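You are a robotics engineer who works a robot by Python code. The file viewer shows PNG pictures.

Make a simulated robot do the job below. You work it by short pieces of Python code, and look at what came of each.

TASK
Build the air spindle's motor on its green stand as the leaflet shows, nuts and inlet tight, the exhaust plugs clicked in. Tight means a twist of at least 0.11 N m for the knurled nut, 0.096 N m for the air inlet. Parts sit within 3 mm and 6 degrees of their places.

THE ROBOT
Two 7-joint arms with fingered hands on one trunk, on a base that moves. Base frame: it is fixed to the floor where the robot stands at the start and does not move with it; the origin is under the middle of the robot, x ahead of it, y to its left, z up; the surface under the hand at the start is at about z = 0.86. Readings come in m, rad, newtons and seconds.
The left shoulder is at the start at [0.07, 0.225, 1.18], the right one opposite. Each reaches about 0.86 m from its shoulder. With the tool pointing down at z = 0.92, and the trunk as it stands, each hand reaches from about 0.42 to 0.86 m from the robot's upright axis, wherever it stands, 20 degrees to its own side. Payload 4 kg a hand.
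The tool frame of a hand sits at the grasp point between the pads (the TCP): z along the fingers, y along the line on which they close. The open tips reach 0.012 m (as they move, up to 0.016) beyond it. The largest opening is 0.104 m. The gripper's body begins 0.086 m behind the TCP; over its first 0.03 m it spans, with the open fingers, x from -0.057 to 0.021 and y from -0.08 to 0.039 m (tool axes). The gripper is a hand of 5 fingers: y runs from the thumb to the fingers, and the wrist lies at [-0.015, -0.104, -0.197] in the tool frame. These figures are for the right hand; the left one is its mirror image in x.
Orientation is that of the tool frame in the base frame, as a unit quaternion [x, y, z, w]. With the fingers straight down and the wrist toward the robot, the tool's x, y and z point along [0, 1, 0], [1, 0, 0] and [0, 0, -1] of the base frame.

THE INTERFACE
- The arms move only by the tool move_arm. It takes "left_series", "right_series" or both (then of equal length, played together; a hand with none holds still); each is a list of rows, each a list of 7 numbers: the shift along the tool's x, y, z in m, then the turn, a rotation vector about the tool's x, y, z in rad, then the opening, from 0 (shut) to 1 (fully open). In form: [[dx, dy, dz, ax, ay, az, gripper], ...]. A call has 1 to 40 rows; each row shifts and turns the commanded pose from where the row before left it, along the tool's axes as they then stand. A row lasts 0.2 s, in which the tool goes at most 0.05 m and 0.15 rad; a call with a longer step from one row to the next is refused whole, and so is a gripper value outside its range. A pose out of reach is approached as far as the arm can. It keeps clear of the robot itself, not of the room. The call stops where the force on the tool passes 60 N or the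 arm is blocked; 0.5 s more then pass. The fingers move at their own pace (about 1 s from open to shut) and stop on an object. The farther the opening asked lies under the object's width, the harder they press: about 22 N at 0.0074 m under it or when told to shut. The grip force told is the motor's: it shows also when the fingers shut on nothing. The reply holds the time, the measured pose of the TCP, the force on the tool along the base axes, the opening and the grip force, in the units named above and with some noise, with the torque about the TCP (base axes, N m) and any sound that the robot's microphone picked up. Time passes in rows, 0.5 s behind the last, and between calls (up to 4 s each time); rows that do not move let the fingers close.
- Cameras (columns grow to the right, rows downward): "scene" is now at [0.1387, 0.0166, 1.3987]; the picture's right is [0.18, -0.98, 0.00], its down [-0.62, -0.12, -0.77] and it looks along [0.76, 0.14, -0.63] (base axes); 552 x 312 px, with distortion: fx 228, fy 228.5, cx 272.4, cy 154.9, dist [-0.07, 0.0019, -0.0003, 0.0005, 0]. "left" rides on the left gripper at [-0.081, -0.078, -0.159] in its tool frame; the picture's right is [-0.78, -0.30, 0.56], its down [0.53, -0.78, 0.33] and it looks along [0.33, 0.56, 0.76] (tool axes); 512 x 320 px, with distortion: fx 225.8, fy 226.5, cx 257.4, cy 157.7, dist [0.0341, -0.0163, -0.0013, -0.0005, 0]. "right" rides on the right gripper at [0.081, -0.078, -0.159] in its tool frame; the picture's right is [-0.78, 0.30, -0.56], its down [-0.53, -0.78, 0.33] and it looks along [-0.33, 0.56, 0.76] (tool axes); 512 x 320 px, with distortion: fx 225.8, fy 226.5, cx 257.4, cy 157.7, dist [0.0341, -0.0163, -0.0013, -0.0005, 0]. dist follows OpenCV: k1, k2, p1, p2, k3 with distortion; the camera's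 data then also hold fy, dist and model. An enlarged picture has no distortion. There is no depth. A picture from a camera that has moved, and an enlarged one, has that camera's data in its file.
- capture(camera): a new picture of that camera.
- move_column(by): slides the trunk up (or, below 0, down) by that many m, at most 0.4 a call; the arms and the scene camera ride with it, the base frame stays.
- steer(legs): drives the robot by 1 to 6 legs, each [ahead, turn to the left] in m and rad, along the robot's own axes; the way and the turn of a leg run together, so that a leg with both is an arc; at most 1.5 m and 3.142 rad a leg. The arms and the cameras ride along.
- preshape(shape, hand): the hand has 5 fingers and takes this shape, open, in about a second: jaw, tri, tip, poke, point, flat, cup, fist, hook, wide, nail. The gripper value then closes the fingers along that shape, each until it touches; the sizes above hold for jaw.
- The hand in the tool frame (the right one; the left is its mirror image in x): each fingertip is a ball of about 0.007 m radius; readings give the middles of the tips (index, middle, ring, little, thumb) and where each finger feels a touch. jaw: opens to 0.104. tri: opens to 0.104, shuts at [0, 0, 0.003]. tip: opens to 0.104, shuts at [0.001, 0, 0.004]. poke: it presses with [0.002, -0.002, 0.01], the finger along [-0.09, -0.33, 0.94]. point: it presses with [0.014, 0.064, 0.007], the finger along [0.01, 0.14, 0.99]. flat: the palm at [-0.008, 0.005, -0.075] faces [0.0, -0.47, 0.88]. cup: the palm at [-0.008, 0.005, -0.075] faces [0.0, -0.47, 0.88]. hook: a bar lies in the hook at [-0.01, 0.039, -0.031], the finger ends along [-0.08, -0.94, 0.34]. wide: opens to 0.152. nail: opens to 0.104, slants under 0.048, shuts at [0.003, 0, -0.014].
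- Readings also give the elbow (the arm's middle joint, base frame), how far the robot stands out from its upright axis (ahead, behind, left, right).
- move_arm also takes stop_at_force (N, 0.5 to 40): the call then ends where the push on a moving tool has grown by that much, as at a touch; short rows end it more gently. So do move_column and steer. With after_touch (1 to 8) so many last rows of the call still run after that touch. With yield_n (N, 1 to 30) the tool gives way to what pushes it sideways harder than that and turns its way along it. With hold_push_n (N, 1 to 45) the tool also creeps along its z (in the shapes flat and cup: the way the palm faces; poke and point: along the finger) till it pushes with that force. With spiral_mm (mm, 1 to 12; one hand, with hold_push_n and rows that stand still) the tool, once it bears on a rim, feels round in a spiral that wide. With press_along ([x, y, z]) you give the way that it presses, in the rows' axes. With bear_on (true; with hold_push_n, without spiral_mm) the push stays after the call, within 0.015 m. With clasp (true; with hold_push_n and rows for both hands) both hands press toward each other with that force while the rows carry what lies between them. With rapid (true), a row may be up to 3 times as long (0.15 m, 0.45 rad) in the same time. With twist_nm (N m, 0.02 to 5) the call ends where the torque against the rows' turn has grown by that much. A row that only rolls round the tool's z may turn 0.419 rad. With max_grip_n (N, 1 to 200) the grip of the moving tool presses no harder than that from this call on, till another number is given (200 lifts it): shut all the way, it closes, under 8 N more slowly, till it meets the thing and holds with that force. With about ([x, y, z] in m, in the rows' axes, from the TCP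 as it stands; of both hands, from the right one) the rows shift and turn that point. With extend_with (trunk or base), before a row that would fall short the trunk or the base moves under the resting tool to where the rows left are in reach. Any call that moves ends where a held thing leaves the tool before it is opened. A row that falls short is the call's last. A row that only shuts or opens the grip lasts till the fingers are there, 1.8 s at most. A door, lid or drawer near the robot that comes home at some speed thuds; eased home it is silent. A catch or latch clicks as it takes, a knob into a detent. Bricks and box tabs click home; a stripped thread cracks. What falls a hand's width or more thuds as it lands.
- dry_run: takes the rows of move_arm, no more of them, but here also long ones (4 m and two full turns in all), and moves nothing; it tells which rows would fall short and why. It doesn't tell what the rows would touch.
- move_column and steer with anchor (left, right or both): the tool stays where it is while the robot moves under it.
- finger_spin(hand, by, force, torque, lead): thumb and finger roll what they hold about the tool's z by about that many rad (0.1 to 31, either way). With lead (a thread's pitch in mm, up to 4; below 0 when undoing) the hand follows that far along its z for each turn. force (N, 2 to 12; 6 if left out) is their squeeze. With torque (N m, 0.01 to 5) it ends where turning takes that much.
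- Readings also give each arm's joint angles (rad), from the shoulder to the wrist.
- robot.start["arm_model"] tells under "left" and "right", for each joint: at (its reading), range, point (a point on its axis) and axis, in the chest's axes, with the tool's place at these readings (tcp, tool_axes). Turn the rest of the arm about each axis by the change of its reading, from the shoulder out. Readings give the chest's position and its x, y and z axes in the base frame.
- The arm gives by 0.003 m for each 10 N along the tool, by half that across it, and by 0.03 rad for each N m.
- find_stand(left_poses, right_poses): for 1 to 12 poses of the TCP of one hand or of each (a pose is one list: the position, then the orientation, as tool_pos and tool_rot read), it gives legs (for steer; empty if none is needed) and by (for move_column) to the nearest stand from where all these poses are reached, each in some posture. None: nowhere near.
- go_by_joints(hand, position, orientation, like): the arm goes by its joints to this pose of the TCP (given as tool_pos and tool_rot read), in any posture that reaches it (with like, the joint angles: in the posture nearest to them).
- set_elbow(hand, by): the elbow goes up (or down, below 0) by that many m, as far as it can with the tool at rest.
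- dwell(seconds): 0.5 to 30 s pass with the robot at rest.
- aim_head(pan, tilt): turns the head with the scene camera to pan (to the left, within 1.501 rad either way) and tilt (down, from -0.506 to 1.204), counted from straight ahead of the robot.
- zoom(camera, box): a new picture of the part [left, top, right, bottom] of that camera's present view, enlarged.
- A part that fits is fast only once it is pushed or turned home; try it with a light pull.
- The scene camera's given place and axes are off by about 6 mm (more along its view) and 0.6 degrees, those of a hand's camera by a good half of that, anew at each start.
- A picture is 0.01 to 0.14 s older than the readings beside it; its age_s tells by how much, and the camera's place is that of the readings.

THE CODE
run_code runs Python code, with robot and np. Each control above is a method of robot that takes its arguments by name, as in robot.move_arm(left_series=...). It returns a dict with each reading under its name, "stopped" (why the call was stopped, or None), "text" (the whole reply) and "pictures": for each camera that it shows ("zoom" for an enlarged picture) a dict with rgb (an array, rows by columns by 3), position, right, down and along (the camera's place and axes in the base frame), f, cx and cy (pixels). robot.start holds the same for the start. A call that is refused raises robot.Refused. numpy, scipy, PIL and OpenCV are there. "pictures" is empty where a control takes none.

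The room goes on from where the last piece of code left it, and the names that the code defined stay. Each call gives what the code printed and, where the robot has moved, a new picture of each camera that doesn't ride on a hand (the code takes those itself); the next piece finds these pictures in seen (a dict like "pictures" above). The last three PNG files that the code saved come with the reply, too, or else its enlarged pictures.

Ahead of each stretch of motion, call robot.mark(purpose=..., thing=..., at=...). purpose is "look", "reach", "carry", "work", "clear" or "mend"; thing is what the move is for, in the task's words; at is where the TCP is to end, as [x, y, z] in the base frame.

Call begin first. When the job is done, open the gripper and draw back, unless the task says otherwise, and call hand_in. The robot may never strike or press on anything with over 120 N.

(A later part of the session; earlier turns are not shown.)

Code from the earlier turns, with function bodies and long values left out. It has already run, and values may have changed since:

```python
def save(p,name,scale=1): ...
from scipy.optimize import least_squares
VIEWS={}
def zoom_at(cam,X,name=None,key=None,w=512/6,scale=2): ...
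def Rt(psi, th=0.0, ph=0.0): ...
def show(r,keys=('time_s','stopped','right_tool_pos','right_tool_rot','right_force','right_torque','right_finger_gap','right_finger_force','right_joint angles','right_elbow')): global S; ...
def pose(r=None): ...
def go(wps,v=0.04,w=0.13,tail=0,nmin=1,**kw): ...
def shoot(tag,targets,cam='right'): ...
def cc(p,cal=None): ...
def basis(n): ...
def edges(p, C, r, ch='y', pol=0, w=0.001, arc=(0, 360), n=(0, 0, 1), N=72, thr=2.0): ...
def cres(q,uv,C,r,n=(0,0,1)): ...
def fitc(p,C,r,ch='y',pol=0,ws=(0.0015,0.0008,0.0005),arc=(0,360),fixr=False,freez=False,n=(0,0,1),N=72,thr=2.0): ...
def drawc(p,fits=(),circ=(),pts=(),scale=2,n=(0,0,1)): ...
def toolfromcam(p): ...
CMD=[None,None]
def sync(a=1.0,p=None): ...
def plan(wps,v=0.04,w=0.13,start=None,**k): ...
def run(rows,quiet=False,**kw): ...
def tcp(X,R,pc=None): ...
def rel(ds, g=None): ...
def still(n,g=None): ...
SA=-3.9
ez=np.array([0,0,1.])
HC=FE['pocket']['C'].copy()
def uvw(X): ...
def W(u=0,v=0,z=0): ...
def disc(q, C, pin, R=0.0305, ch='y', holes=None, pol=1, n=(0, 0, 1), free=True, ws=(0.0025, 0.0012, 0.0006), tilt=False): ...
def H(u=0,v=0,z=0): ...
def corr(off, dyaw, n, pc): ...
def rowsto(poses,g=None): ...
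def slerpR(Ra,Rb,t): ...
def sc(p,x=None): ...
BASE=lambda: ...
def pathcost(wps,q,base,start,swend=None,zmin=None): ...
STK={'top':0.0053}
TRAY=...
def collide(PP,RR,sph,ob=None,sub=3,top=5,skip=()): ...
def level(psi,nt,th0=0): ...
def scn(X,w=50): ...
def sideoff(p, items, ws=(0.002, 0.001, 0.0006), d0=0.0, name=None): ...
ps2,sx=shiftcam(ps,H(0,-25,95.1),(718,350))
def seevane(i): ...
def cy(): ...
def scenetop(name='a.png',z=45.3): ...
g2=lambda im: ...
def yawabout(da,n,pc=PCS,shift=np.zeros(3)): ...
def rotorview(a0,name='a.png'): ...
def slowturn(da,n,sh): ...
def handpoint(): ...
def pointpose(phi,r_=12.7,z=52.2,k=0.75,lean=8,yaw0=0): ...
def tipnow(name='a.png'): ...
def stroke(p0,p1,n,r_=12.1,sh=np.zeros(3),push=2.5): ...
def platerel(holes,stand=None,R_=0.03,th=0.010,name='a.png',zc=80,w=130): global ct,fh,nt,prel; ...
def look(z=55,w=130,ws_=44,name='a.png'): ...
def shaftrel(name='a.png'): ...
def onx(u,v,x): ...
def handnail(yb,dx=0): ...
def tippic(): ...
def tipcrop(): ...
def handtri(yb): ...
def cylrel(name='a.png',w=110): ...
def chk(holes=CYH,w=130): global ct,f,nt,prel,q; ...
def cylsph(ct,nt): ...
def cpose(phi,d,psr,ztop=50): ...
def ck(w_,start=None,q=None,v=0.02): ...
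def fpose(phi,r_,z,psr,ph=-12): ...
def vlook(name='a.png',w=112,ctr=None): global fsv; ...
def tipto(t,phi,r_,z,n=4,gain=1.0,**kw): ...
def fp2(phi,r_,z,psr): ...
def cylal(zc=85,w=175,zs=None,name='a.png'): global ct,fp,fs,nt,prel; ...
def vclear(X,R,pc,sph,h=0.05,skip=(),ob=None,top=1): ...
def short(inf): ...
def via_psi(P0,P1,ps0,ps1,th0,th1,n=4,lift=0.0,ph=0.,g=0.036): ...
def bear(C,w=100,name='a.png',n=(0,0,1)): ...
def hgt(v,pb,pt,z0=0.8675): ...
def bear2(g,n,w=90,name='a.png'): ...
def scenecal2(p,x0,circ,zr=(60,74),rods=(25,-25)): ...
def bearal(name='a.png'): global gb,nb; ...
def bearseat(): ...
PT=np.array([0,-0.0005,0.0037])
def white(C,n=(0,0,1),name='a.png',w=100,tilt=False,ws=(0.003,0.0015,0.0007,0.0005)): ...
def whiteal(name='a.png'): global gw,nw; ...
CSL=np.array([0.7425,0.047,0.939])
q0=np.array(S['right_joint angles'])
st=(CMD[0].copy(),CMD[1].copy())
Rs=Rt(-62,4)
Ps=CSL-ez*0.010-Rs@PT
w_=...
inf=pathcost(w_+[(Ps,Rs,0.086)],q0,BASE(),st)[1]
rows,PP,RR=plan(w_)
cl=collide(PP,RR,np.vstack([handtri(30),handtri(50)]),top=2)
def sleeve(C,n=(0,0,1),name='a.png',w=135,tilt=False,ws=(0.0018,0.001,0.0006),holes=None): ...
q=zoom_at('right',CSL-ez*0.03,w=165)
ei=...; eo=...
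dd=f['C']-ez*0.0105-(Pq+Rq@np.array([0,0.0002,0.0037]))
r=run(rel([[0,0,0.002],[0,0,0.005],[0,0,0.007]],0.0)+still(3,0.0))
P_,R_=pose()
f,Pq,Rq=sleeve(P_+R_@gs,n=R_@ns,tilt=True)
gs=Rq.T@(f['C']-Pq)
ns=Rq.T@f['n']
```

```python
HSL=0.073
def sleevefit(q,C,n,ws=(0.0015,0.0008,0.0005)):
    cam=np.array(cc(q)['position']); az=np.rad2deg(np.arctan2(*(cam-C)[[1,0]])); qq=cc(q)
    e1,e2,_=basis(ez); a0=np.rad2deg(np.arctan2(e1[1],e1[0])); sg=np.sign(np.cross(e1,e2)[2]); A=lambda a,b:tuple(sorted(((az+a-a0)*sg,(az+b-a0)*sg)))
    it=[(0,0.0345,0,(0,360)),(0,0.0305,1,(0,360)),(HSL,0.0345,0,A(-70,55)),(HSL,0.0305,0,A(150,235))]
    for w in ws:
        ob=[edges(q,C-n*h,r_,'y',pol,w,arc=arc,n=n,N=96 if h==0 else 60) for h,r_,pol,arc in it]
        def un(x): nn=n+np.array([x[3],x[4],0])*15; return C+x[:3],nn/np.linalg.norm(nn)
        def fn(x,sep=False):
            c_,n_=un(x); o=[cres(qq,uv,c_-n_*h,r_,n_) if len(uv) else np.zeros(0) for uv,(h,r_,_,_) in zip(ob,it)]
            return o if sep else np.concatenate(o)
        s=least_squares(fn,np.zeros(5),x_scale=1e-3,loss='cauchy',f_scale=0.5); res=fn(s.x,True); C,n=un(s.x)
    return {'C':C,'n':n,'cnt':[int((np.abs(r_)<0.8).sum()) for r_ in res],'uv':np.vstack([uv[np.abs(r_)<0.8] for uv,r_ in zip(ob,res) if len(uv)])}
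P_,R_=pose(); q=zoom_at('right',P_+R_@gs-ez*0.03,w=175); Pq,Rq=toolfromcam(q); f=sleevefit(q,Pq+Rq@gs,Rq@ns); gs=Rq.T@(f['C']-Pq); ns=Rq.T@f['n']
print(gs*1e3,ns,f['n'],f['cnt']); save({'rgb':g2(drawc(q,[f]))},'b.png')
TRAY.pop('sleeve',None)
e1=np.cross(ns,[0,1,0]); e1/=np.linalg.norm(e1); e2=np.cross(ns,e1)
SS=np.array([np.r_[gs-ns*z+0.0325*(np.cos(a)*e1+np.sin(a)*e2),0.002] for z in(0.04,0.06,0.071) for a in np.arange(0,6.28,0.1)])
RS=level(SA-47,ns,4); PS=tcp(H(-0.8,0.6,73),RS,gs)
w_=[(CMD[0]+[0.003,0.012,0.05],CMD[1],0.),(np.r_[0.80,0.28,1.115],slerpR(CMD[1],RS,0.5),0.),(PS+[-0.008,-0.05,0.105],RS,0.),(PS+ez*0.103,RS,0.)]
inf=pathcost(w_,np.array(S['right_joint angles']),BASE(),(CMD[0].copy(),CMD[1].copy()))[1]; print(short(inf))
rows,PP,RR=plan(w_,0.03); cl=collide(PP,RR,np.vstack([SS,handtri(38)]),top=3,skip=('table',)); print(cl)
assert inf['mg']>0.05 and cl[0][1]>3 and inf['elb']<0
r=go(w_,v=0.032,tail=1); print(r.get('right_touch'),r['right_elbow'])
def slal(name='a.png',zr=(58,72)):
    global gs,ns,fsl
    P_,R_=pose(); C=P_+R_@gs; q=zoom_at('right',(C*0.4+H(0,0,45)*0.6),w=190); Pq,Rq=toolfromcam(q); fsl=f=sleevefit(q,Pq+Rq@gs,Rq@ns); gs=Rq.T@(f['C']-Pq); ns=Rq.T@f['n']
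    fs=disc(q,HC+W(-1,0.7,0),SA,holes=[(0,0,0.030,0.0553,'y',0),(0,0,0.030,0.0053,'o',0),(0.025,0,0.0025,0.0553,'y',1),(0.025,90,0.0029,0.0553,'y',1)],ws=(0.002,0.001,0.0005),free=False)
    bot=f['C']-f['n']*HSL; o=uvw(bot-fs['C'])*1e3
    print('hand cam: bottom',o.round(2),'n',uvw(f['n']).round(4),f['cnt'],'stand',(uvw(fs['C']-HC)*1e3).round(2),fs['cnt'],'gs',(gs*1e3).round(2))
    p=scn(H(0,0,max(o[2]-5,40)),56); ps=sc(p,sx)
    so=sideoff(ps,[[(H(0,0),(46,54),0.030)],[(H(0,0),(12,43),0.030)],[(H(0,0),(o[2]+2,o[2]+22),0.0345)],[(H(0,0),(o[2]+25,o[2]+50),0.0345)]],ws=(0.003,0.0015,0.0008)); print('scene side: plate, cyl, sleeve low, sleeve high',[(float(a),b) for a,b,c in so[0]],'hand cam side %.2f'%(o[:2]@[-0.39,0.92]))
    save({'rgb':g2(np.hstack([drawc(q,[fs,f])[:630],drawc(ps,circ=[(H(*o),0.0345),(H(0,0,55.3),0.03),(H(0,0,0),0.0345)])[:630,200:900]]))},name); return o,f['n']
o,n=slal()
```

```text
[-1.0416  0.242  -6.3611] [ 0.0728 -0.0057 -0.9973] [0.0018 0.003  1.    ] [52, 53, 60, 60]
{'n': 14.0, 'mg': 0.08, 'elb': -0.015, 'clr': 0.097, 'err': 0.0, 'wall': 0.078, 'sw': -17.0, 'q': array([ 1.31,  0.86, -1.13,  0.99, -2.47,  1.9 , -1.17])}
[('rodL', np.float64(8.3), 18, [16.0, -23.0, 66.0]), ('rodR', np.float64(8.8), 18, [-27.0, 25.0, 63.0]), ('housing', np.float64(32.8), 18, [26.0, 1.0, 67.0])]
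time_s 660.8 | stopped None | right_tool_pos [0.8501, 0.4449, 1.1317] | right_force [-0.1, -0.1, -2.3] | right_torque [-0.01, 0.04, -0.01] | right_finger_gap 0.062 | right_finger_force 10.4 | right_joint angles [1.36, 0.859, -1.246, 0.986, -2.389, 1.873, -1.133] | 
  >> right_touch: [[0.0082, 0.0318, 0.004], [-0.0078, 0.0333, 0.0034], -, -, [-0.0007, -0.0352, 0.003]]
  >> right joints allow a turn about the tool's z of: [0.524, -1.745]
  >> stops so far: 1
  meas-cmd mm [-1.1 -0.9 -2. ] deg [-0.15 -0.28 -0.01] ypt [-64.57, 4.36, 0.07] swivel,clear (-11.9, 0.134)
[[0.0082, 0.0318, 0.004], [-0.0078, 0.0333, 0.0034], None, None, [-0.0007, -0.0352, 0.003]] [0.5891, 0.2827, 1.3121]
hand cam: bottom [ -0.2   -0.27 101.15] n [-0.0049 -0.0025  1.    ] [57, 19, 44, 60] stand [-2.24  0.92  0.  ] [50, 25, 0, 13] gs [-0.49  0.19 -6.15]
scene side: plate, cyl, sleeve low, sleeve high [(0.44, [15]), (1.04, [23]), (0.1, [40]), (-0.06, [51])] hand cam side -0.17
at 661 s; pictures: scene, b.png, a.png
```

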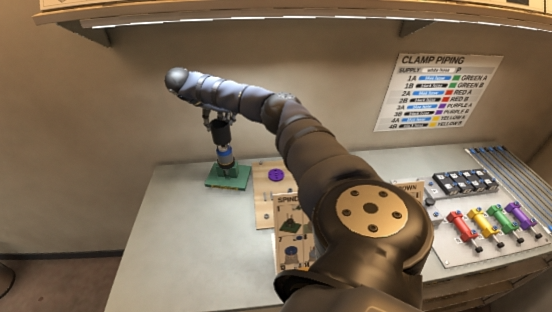

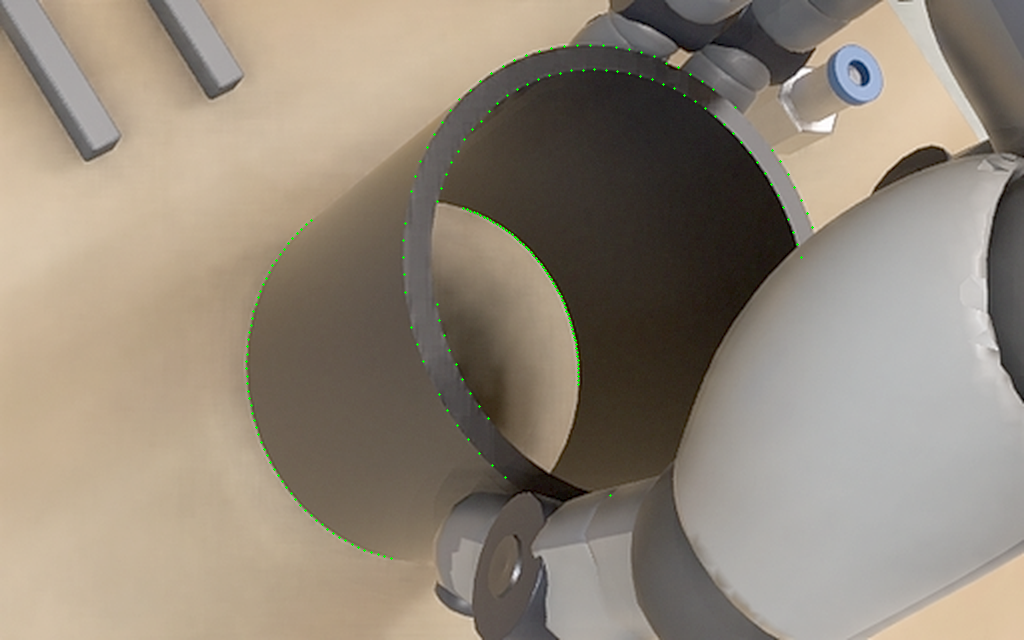

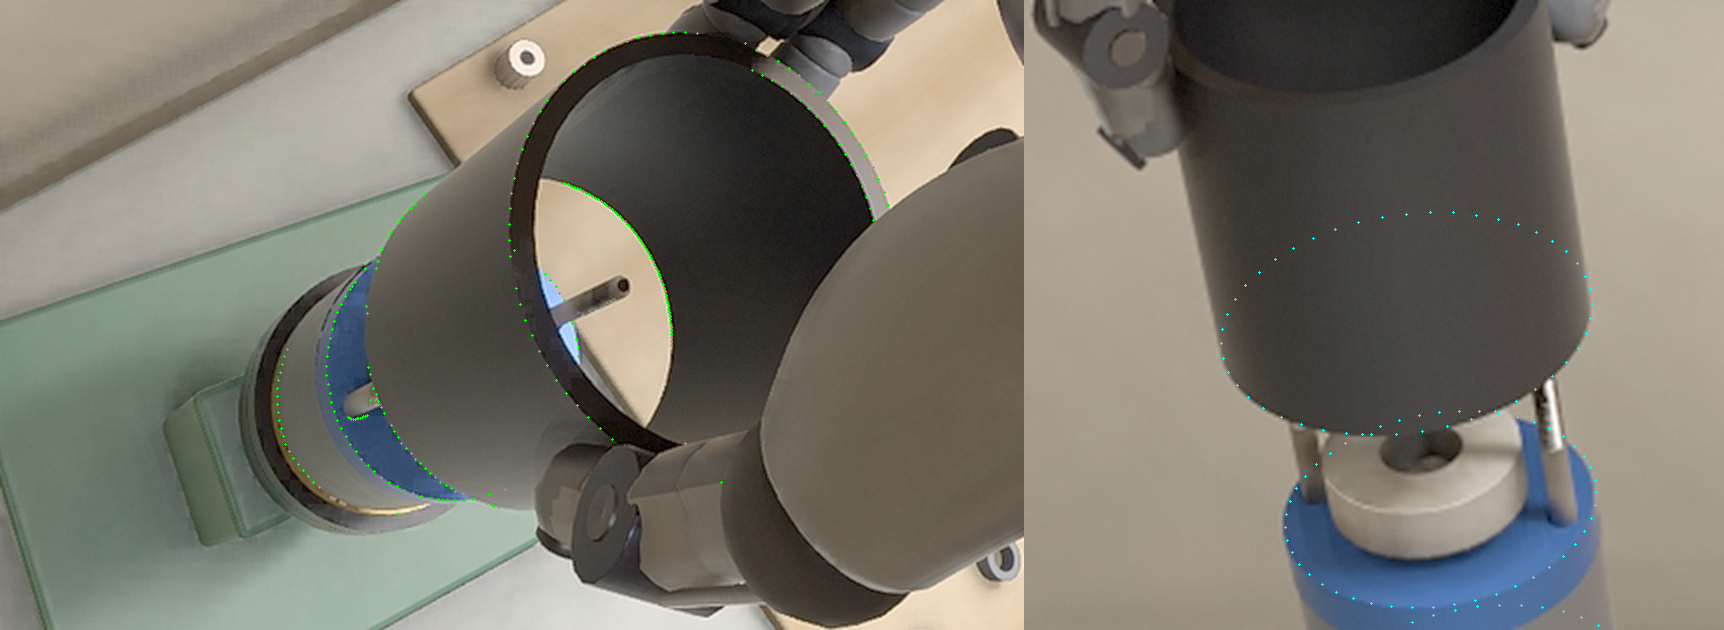

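```python
BS_=gs-ns*HSL
P1,R1=corr((-0.2,-0.3),0,0.6*n+0.4*ez,BS_)
r=run(rowsto([(P1-ez*z*1e-3,R1) for z in(4,9,14,19,24,29,34,38,41)],0)+still(1,0),stop_at_force=3)
o,n=slal()
```

```text
time_s 663.1 | stopped None | right_tool_pos [0.8512, 0.4463, 1.0912] | right_force [-0.3, -1.0, -2.0] | right_torque [-0.03, 0.02, 0.02] | right_finger_gap 0.0617 | right_finger_force 10.4 | right_joint angles [1.299, 0.836, -1.255, 0.939, -2.381, 1.798, -1.108] | 
  >> right_touch: [[0.0083, 0.032, 0.0039], [-0.0083, 0.0328, 0.0035], -, -, [-0.0001, -0.0342, 0.0033]]
  >> right joints allow a turn about the tool's z of: [0.349, -1.92]
  >> stops so far: 1
  meas-cmd mm [-0.1  0.6 -0.8] deg [-0.07  0.22 -0.11] ypt [-64.67, 3.83, 0.31] swivel,clear (-10.3, 0.12)
hand cam: bottom [-0.38 -0.2  61.02] n [ 0.0028 -0.0025  1.    ] [53, 28, 58, 54] stand [-1.21  1.59  0.  ] [19, 39, 9, 0] gs [-0.55  0.16 -6.17]
scene side: plate, cyl, sleeve low, sleeve high [(0.99, [6]), (0.11, [41]), (1.69, [42]), (1.76, [48])] hand cam side -0.03
at 663 s; pictures: scene, a.png
```

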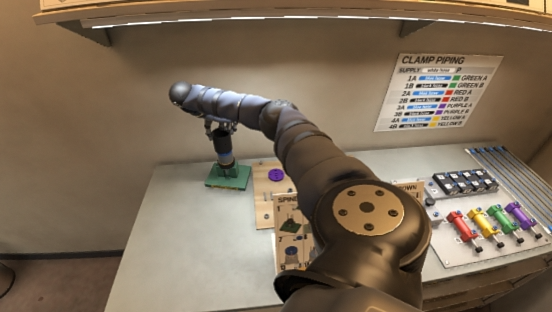

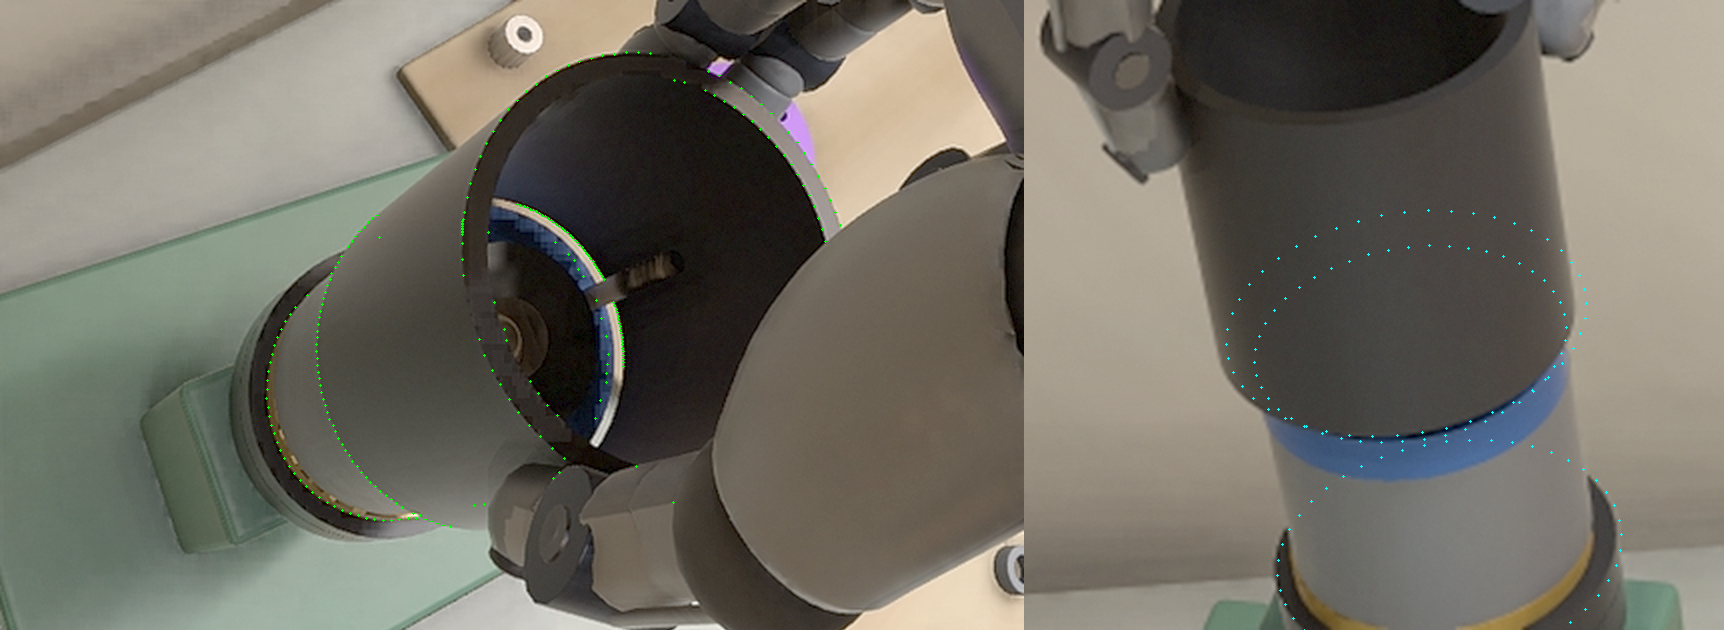

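```python
def arcs(q,C):
    cam=np.array(cc(q)['position']); az=np.rad2deg(np.arctan2(*(cam-C)[[1,0]])); e1,e2,_=basis(ez); a0=np.rad2deg(np.arctan2(e1[1],e1[0])); sg=np.sign(np.cross(e1,e2)[2])
    return lambda a,b:tuple(sorted(((az+a-a0)*sg,(az+b-a0)*sg)))
def xyfit(q,items,C,ws=(0.002,0.001,0.0005),thr=1.5):
    qq=cc(q); C=np.array(C,float)
    for w in ws:
        ob=[edges(q,C+ez*h,r_,ch,pol,w,arc=arc,N=70,thr=thr) for h,r_,ch,pol,arc in items]
        fn=lambda x:[cres(qq,uv,C+np.r_[x,0]+ez*it[0],it[1]) if len(uv) else np.zeros(0) for uv,it in zip(ob,items)]
        s=least_squares(lambda x:np.concatenate(fn(x)),np.zeros(2),x_scale=1e-3,loss='cauchy',f_scale=0.5); res=fn(s.x); C=C+np.r_[s.x,0]
    return {'C':C,'cnt':[int((np.abs(r_)<0.8).sum()) for r_ in res],'uv':np.vstack([uv[np.abs(r_)<0.8] for uv,r_ in zip(ob,res) if len(uv)])}
def slal2(zb,name='a.png'):
    q=zoom_at('right',H(0,0,50),w=120); A=arcs(q,HC); Pq,Rq=toolfromcam(q); bot=Pq+Rq@(gs-ns*HSL)
    fb=xyfit(q,[(0,0.0345,'y',0,A(-70,55)),(0,0.0305,'y',0,A(150,235))],bot,ws=(0.001,0.0005))
    z0=bot[2]-zb*1e-3
    fp_=xyfit(q,[(0.0553,0.030,'b',-1,A(150,235))],np.r_[bot[:2],z0]); fg=xyfit(q,[(0.0053,0.030,'o',1,A(-60,60))],np.r_[bot[:2],z0])
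    print('hand: sleeve-plate',(uvw(fb['C']-fp_['C'])*1e3).round(2),fp_['cnt'],'sleeve-cyl foot',(uvw(fb['C']-fg['C'])*1e3).round(2),fg['cnt'],fb['cnt'])
    ps=sc(scn(H(0,0,40),40),sx); A=arcs(ps,HC)
    sb=xyfit(ps,[(zb*1e-3,0.0345,'y',1,A(-88,88))],HC); sp=xyfit(ps,[(0.0453,0.030,'b',-1,A(-80,80))],HC); sg_=xyfit(ps,[(0.0053,0.030,'o',1,A(-85,85))],HC)
    print('scene: sleeve-plate',(uvw(sb['C']-sp['C'])*1e3).round(2),sp['cnt'],'sleeve-cyl foot',(uvw(sb['C']-sg_['C'])*1e3).round(2),sg_['cnt'],sb['cnt'])
    save({'rgb':g2(np.hstack([drawc(q,[fb,fp_,fg])[:630],drawc(ps,[sb,sp,sg_])[:630,200:900]]))},name)
slal2(60.6)
```

```text
hand: sleeve-plate [-0.09  1.49 60.6 ] [64] sleeve-cyl foot [-0.83  1.44 60.6 ] [65] [68, 62]
scene: sleeve-plate [-0.36  1.12  0.  ] [70] sleeve-cyl foot [-0.75  1.15  0.  ] [36] [38]
at 663 s; pictures: a.png
```

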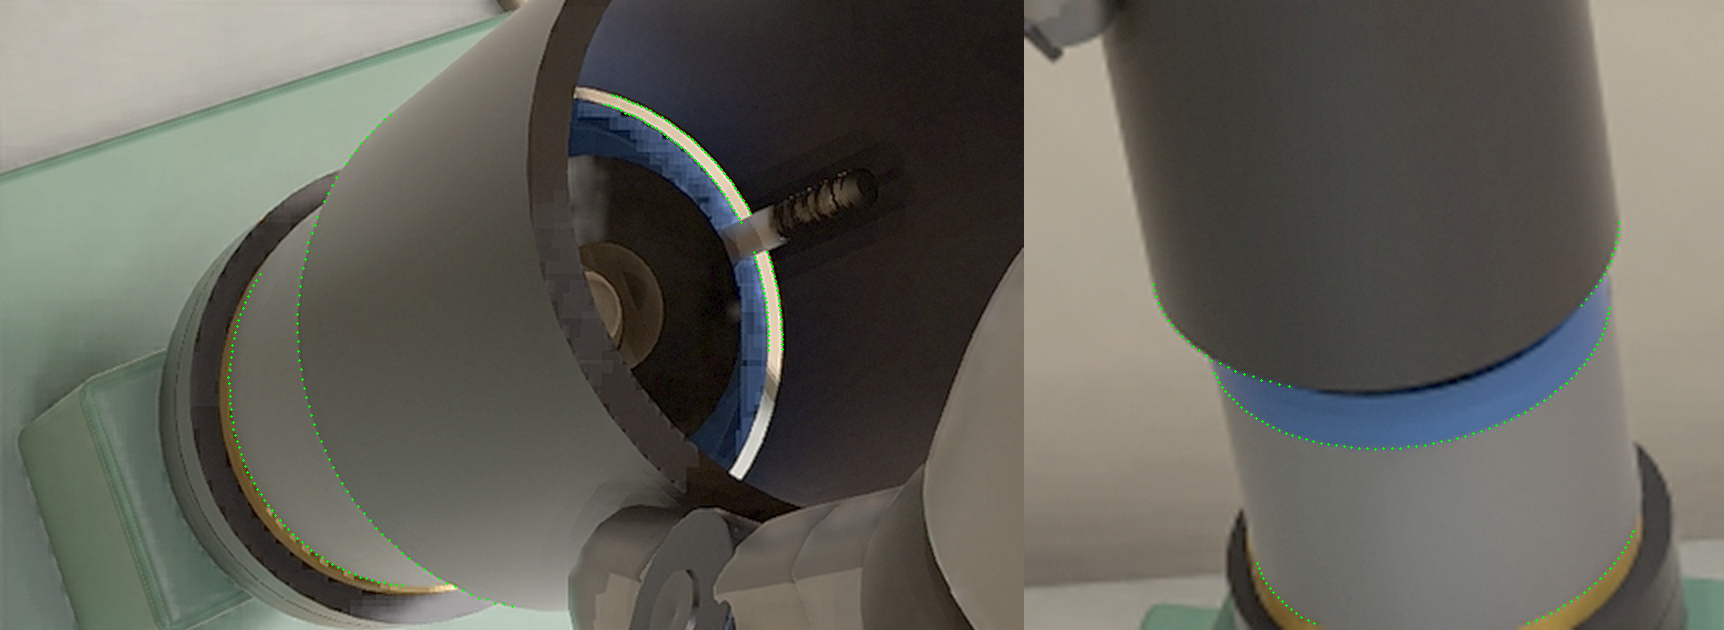

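```python
r=run(rel([W(0.35,-1.0,-1.5),W(0,0,-1.3)],0)+still(1,0),stop_at_force=3)
zb=(pose()[0]+pose()[1]@(gs-ns*HSL)-HC)[2]*1e3; print(zb); slal2(zb)
```

```text
time_s 663.9 | stopped None | right_tool_pos [0.8516, 0.4463, 1.0888] | right_force [-0.4, -0.1, -1.4] | right_torque [0.01, -0.04, 0.02] | right_finger_gap 0.0617 | right_finger_force 9.6 | right_joint angles [1.295, 0.838, -1.255, 0.937, -2.381, 1.792, -1.108] | 
  >> right_touch: [[0.007, 0.0322, 0.0043], [-0.0078, 0.0333, 0.0042], -, -, [-0.0001, -0.035, 0.0035]]
  >> right joints allow a turn about the tool's z of: [0.349, -1.745]
  >> stops so far: 1
  meas-cmd mm [ 0.3  1.6 -0.4] deg [ 0.17  0.16 -0.1 ] ypt [-64.66, 3.99, 0.51] swivel,clear (-10.2, 0.119)
57.91551685477092
hand: sleeve-plate [ 0.74  0.17 57.92] [63] sleeve-cyl foot [ 0.05  0.43 57.92] [65] [68, 68]
scene: sleeve-plate [0.99 0.55 0.  ] [70] sleeve-cyl foot [0.6  0.59 0.  ] [36] [67]
at 664 s; pictures: scene, a.png
```

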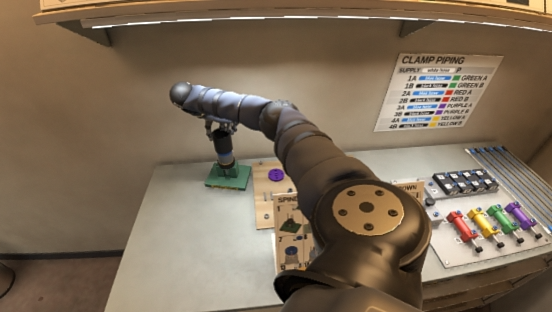

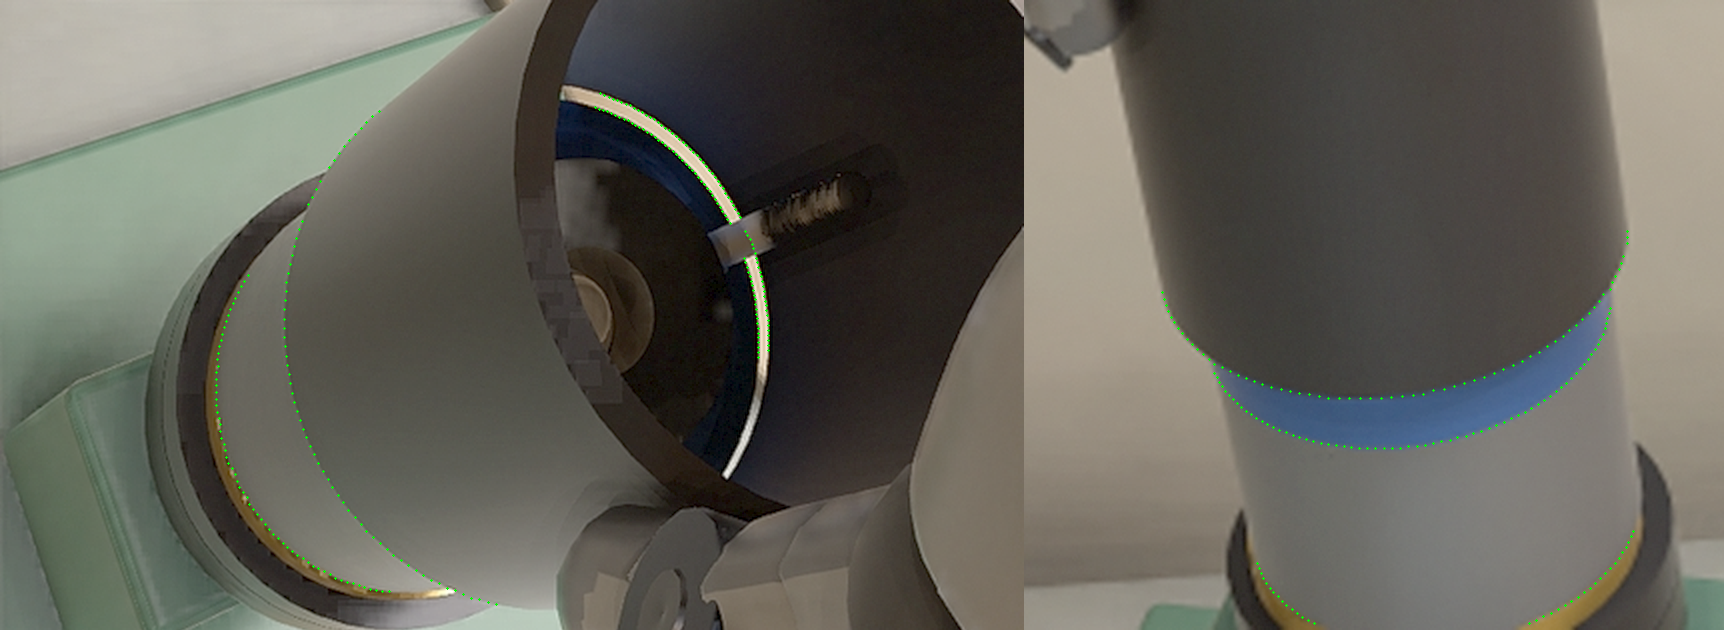

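```python
r=run(rel([W(-0.6,-0.3,-1.0),W(0,0,-1),W(0,0,-1),W(0,0,-1.5),W(0,0,-2)],0)+still(1,0),stop_at_force=2.8)
zb=(pose()[0]+pose()[1]@(gs-ns*HSL)-HC)[2]*1e3; print(zb)
o,n=slal()
```

```text
time_s 665.3 | stopped None | right_tool_pos [0.8506, 0.446, 1.0822] | right_force [-0.7, 0.3, -2.8] | right_torque [-0.02, 0.01, 0.0] | right_finger_gap 0.0612 | right_finger_force 9.8 | right_joint angles [1.281, 0.838, -1.257, 0.939, -2.379, 1.782, -1.098] | 
  >> right_touch: [[0.0086, 0.0322, 0.0028], [-0.0079, 0.0331, 0.0046], -, -, [-0.0001, -0.0351, 0.0024]]
  >> right joints allow a turn about the tool's z of: [0.349, -1.745]
  >> stops so far: 1
  meas-cmd mm [-0.1  1.4 -0.5] deg [0.03 0.24 0.01] ypt [-64.56, 3.85, 0.42] swivel,clear (-9.8, 0.116)
51.317745367995826
hand cam: bottom [-0.15 -0.03 51.23] n [-0.0135 -0.0135  0.9998] [54, 33, 57, 2] stand [-0.17  1.27  0.  ] [14, 24, 0, 0] gs [-1.62  0.27 -6.32]
scene side: plate, cyl, sleeve low, sleeve high [(1.55, [7]), (0.05, [34]), (0.41, [42]), (0.25, [47])] hand cam side 0.03
at 665 s; pictures: scene, a.png
```

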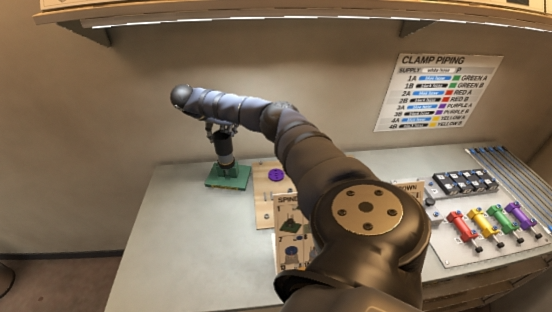

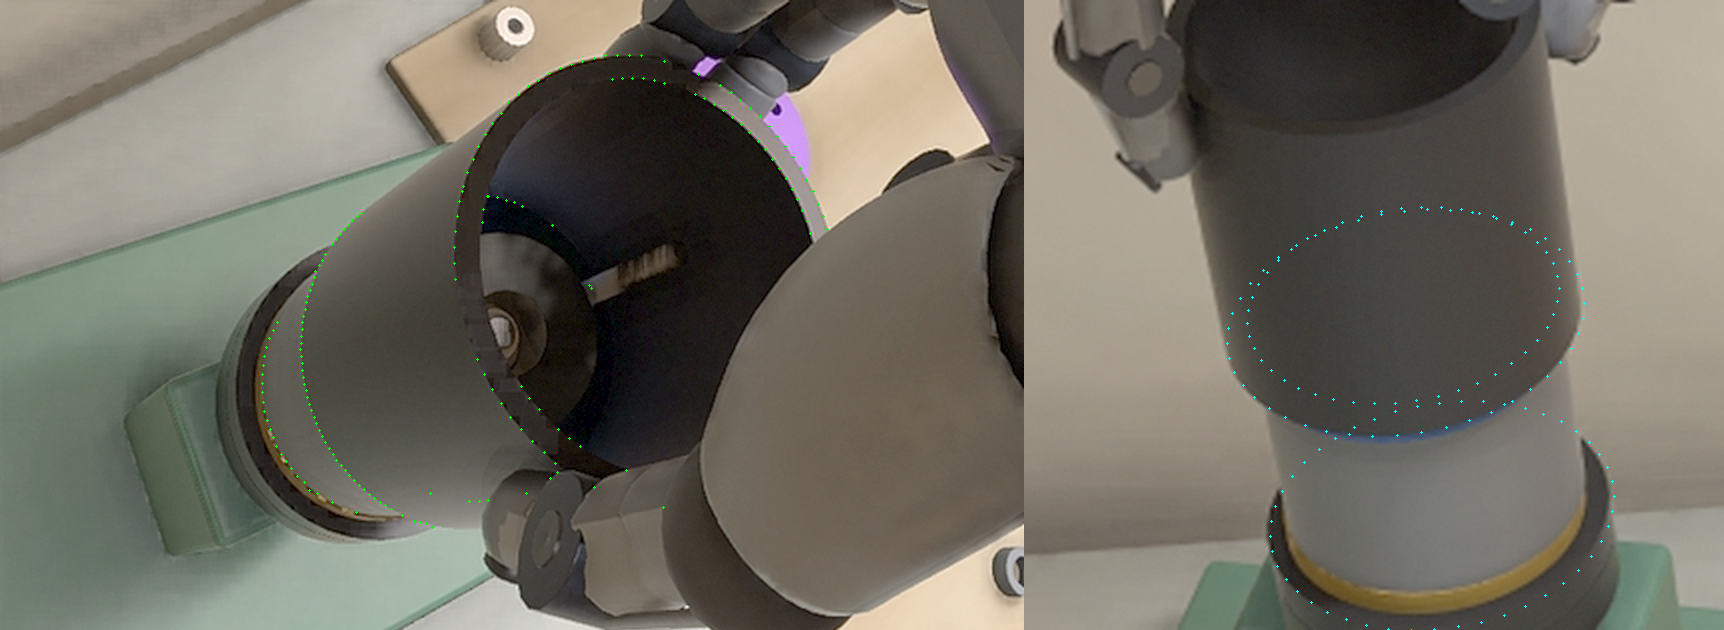

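```python
gs=np.array([-0.55,0.16,-6.17])*1e-3; ns=np.array([0.0728,-0.0057,-0.9973])
r=run(rel([W(0.1,0,-2.5),W(0,0,-2.5),W(0,0,-2.5)]+[W(0,0,-z) for z in(4,5,5,5,5,5,4,3,2,2,1.5,1.5,1,1)],0)+still(1,0),stop_at_force=3.5)
print('bottom',uvw(pose()[0]+pose()[1]@(gs-ns*HSL)-HC)*1e3,r.get('right_touch'))
q,ps=look(z=40,w=180,ws_=52)
```

```text
time_s 669.1 | stopped None | right_tool_pos [0.8521, 0.446, 1.0304] | right_force [-0.3, -0.5, -1.1] | right_torque [0.0, 0.05, 0.0] | right_finger_gap 0.0612 | right_finger_force 10.1 | right_joint angles [1.21, 0.792, -1.272, 0.857, -2.379, 1.681, -1.07] | 
  >> right_touch: [[0.0081, 0.0323, 0.0032], [-0.0084, 0.033, 0.0047], -, -, [-0.0004, -0.035, 0.0027]]
  >> right joints allow a turn about the tool's z of: [0.349, -1.92]
  >> stops so far: 1
  meas-cmd mm [1.3 1.5 0.2] deg [-0.08  0.22  0.  ] ypt [-64.56, 3.83, 0.31] swivel,clear (-7.8, 0.097)
bottom [ 0.0446  1.1931 -0.4779] [[0.0081, 0.0323, 0.0032], [-0.0084, 0.033, 0.0047], None, None, [-0.0004, -0.035, 0.0027]]
at 669 s; pictures: scene, a.png
```

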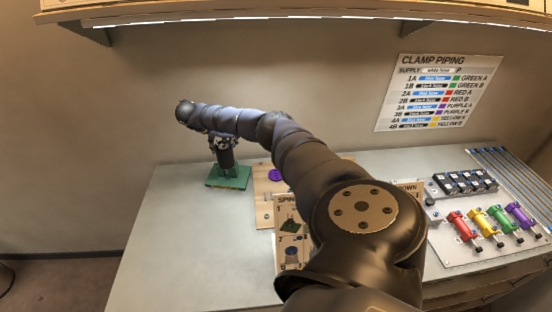

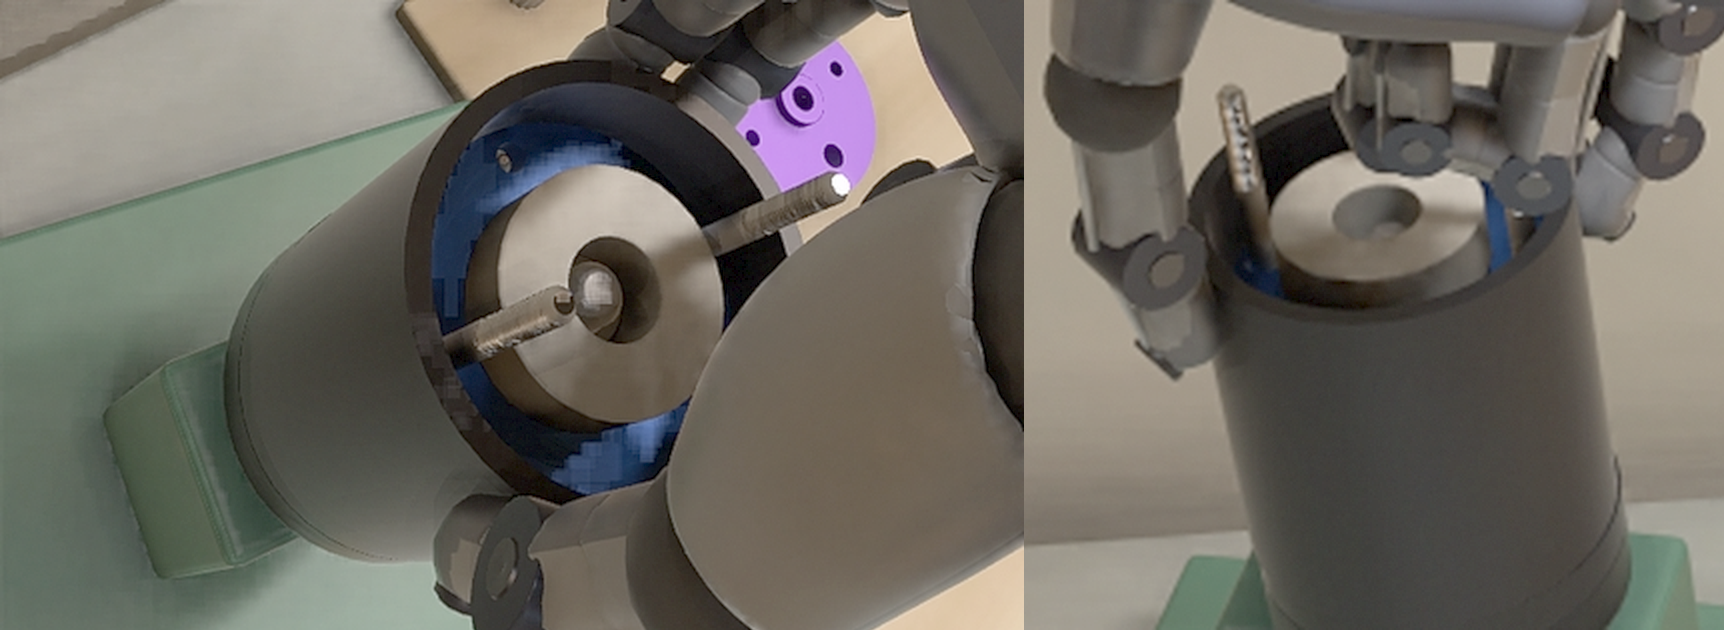

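```python
r=run(rel([W(0,0,-0.7)]*5,0),stop_at_force=3.5)
print('bottom',uvw(pose()[0]+pose()[1]@(gs-ns*HSL)-HC)*1e3)
q=zoom_at('right',H(0,0,70),w=135); f=disc(q,pose()[0]+pose()[1]@gs,0,holes=[(0,0,0.0345,0,'y',0),(0,0,0.0305,0,'y',0)],tilt=True,ws=(0.001,0.0006)); print(uvw(f['C']-HC)*1e3,f['n'],f['cnt'])
q,ps=look(z=10,w=100,ws_=36)
```

```text
time_s 670.3 | stopped stopped in row 4 (right hand): the force on the tool changed by as much as was asked; the commanded pose now lies on the row's line, as far along as the tool got | right_tool_pos [0.8523, 0.446, 1.0306] | right_force [2.7, 0.9, 1.1] | right_torque [-0.08, -0.02, -0.01] | right_finger_gap 0.0546 | right_finger_force 9.7 | right_joint angles [1.21, 0.794, -1.272, 0.859, -2.379, 1.681, -1.068] | 
  >> right_touch: [[0.0086, 0.0315, 0.0045], [-0.0096, 0.0338, 0.0054], -, -, [0.0006, -0.0344, 0.0026]]
  >> right joints allow a turn about the tool's z of: [0.349, -1.92]
  >> stops so far: 1
  >> stopped in row 4 (right hand): the force on the tool changed by as much as was asked; the commanded pose now lies on the row's line, as far along as the tool got
  meas-cmd mm [1.1 0.9 3.8] deg [-0.   -0.08  0.  ] ypt [-64.56, 4.05, 0.26] swivel,clear (-7.8, 0.097)
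bottom [ 0.4661  1.3883 -0.2827]
[-0.126   1.3067 74.0854] [ 0.0758 -0.0013  0.9971] [17, 22]
at 670 s; pictures: scene, a.png
```

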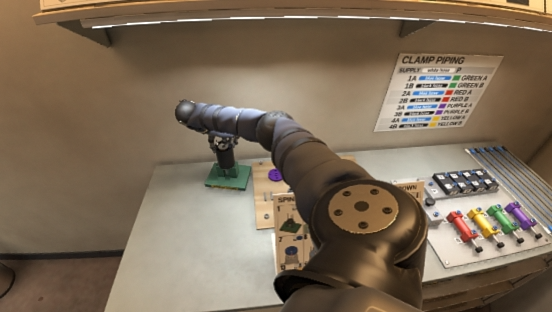

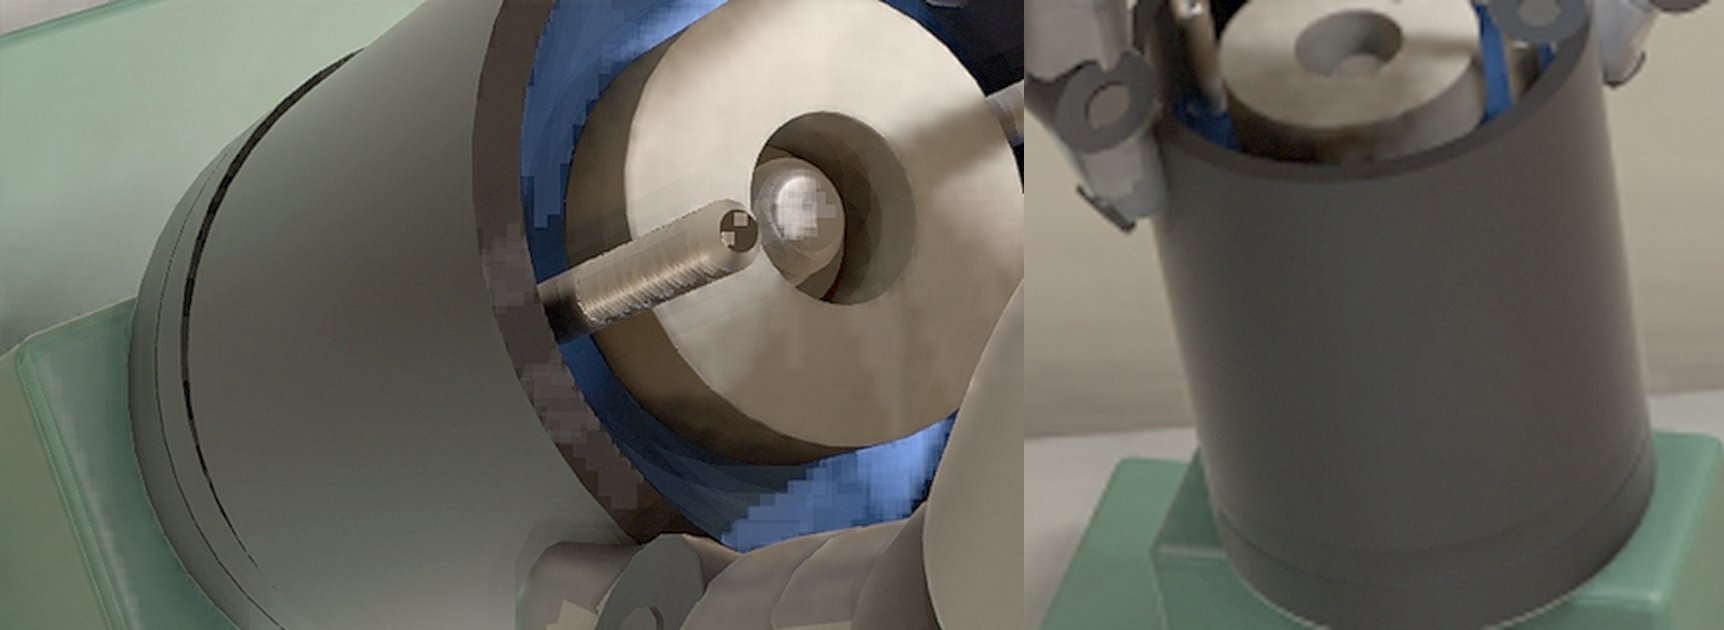

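```python
robot.mark(purpose='clear',thing='sleeve',at=[float(x) for x in H(0,0,118)])
r=run(still(1,0.080)); sync(0.7)
r=run(rel([[0,0,z] for z in(0.006,0.014,0.018,0.013)],0.081))
q=zoom_at('right',H(0,0,68),w=115); VIEWS['37_top']=q
fS=disc(q,H(-1,0.8,73),0,holes=[(0,0,0.0345,0,'y',0),(0,0,0.0305,0,'y',0)],tilt=True,ws=(0.0015,0.0008,0.0005))
fW=disc(q,H(-1.8,1.8,70.2),0,holes=[(0,0,0.01897,0,'y',0),(0,0,0.00795,0,'y',0)],tilt=True,ws=(0.002,0.001,0.0005))
fT=disc(q,np.r_[fS['C'][:2],HC[2]],SA,holes=[(0.025,90,0.0015,0.0951,'y',0),(0.025,-90,0.0015,0.0951,'y',0)],free=False,ws=(0.0012,0.0007))
for nm,f_ in(('sleeve',fS),('white',fW),('rods',fT)): print(nm,(uvw(f_['C']-HC)*1e3).round(2),f_['n'].round(3),f_['cnt'])
save({'rgb':g2(drawc(q,[fS,fW,fT]))},'a.png')
STK['top']=0.073
CP=np.array([0.8215,0.2463,0.8775]); v=VIEWS['33_purple']
CPH=[(0.025,90,0.0029,0),(0.025,-90,0.0029,0),(0.022,0,0.0043,0),(0.022,180,0.0043,0)]
fc=disc(v,CP,-3.3,holes=CPH,ws=(0.002,0.001,0.0005)); print(fc['C'],fc['pin'],fc['cnt'])
for g_ in fc['geo']:
    f_=fitc(v,g_[0],g_[1],'y',0,ws=(0.001,0.0006)); print(np.linalg.norm(f_['C'][:2]-fc['C'][:2]).round(4),round(f_['r'],5),f_['n'])
f_=fitc(v,fc['C'],0.0345,'p',-1,ws=(0.002,0.001,0.0005),arc=(180,360)); print('outer',f_['r'],f_['n'])
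for z in(0.002,0.003,0.004):
    f1=fitc(v,fc['C']+ez*z,0.0045,'y',1,ws=(0.0012,0.0006)); f2=fitc(v,fc['C']+ez*z,0.009,'y',0,ws=(0.0012,0.0006)); print(z,((f1['C']-fc['C'])*1e3).round(2),round(f1['r'],5),round(f2['r'],5))
save({'rgb':drawc(v,[fc,f_,f1,f2])},'b.png')
```

```text
time_s 671.8 | stopped None | right_tool_pos [0.8502, 0.4462, 1.0301] | right_force [-0.2, -0.1, -0.1] | right_torque [0.03, -0.01, 0.01] | right_finger_gap 0.0815 | right_finger_force 0.1 | right_joint angles [1.206, 0.796, -1.274, 0.864, -2.379, 1.681, -1.066] | 
  >> right_mean force: [0.85, -0.12, 0.37]
  >> right joints allow a turn about the tool's z of: [0.349, -1.92]
  >> stops so far: 1
  meas-cmd mm [-1.   1.1 -0.5] deg [-0.   -0.08  0.11] ypt [-64.45, 4.05, 0.26] swivel,clear (-7.5, 0.097)
time_s 673.2 | stopped None | right_tool_pos [0.85, 0.4469, 1.0812] | right_force [0.3, 0.2, -0.5] | right_torque [0.01, -0.01, 0.0] | right_finger_gap 0.0826 | right_finger_force 0.1 | right_joint angles [1.285, 0.838, -1.269, 0.941, -2.372, 1.78, -1.093] | 
  >> right joints allow a turn about the tool's z of: [0.349, -1.92]
  >> stops so far: 1
  meas-cmd mm [-0.5  1.  -0.1] deg [-0.   -0.03  0.03] ypt [-64.45, 4.05, 0.26] swivel,clear (-9.3, 0.117)
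sleeve [-0.8  -0.12 73.52] [-0.002  0.     1.   ] [80, 89]
white [-0.87  1.1  70.69] [-0.001  0.006  1.   ] [92, 48]
rods [ 0.08 -0.12  0.  ] [0. 0. 1.] [20, 48]
[0.8213 0.2468 0.8769] -3.257045098811866 [48, 48, 48, 44]
0.025 0.00294 72
0.025 0.00294 72
0.022 0.00433 72
0.022 0.00432 63
outer 0.03452953283282258 19
0.002 [ 0.11 -0.28  2.  ] 0.00467 0.00876
0.003 [ 0.02 -0.13  3.  ] 0.00465 0.00872
0.004 [-0.08  0.02  4.  ] 0.00463 0.00868
at 673 s; pictures: scene, a.png, b.png
```

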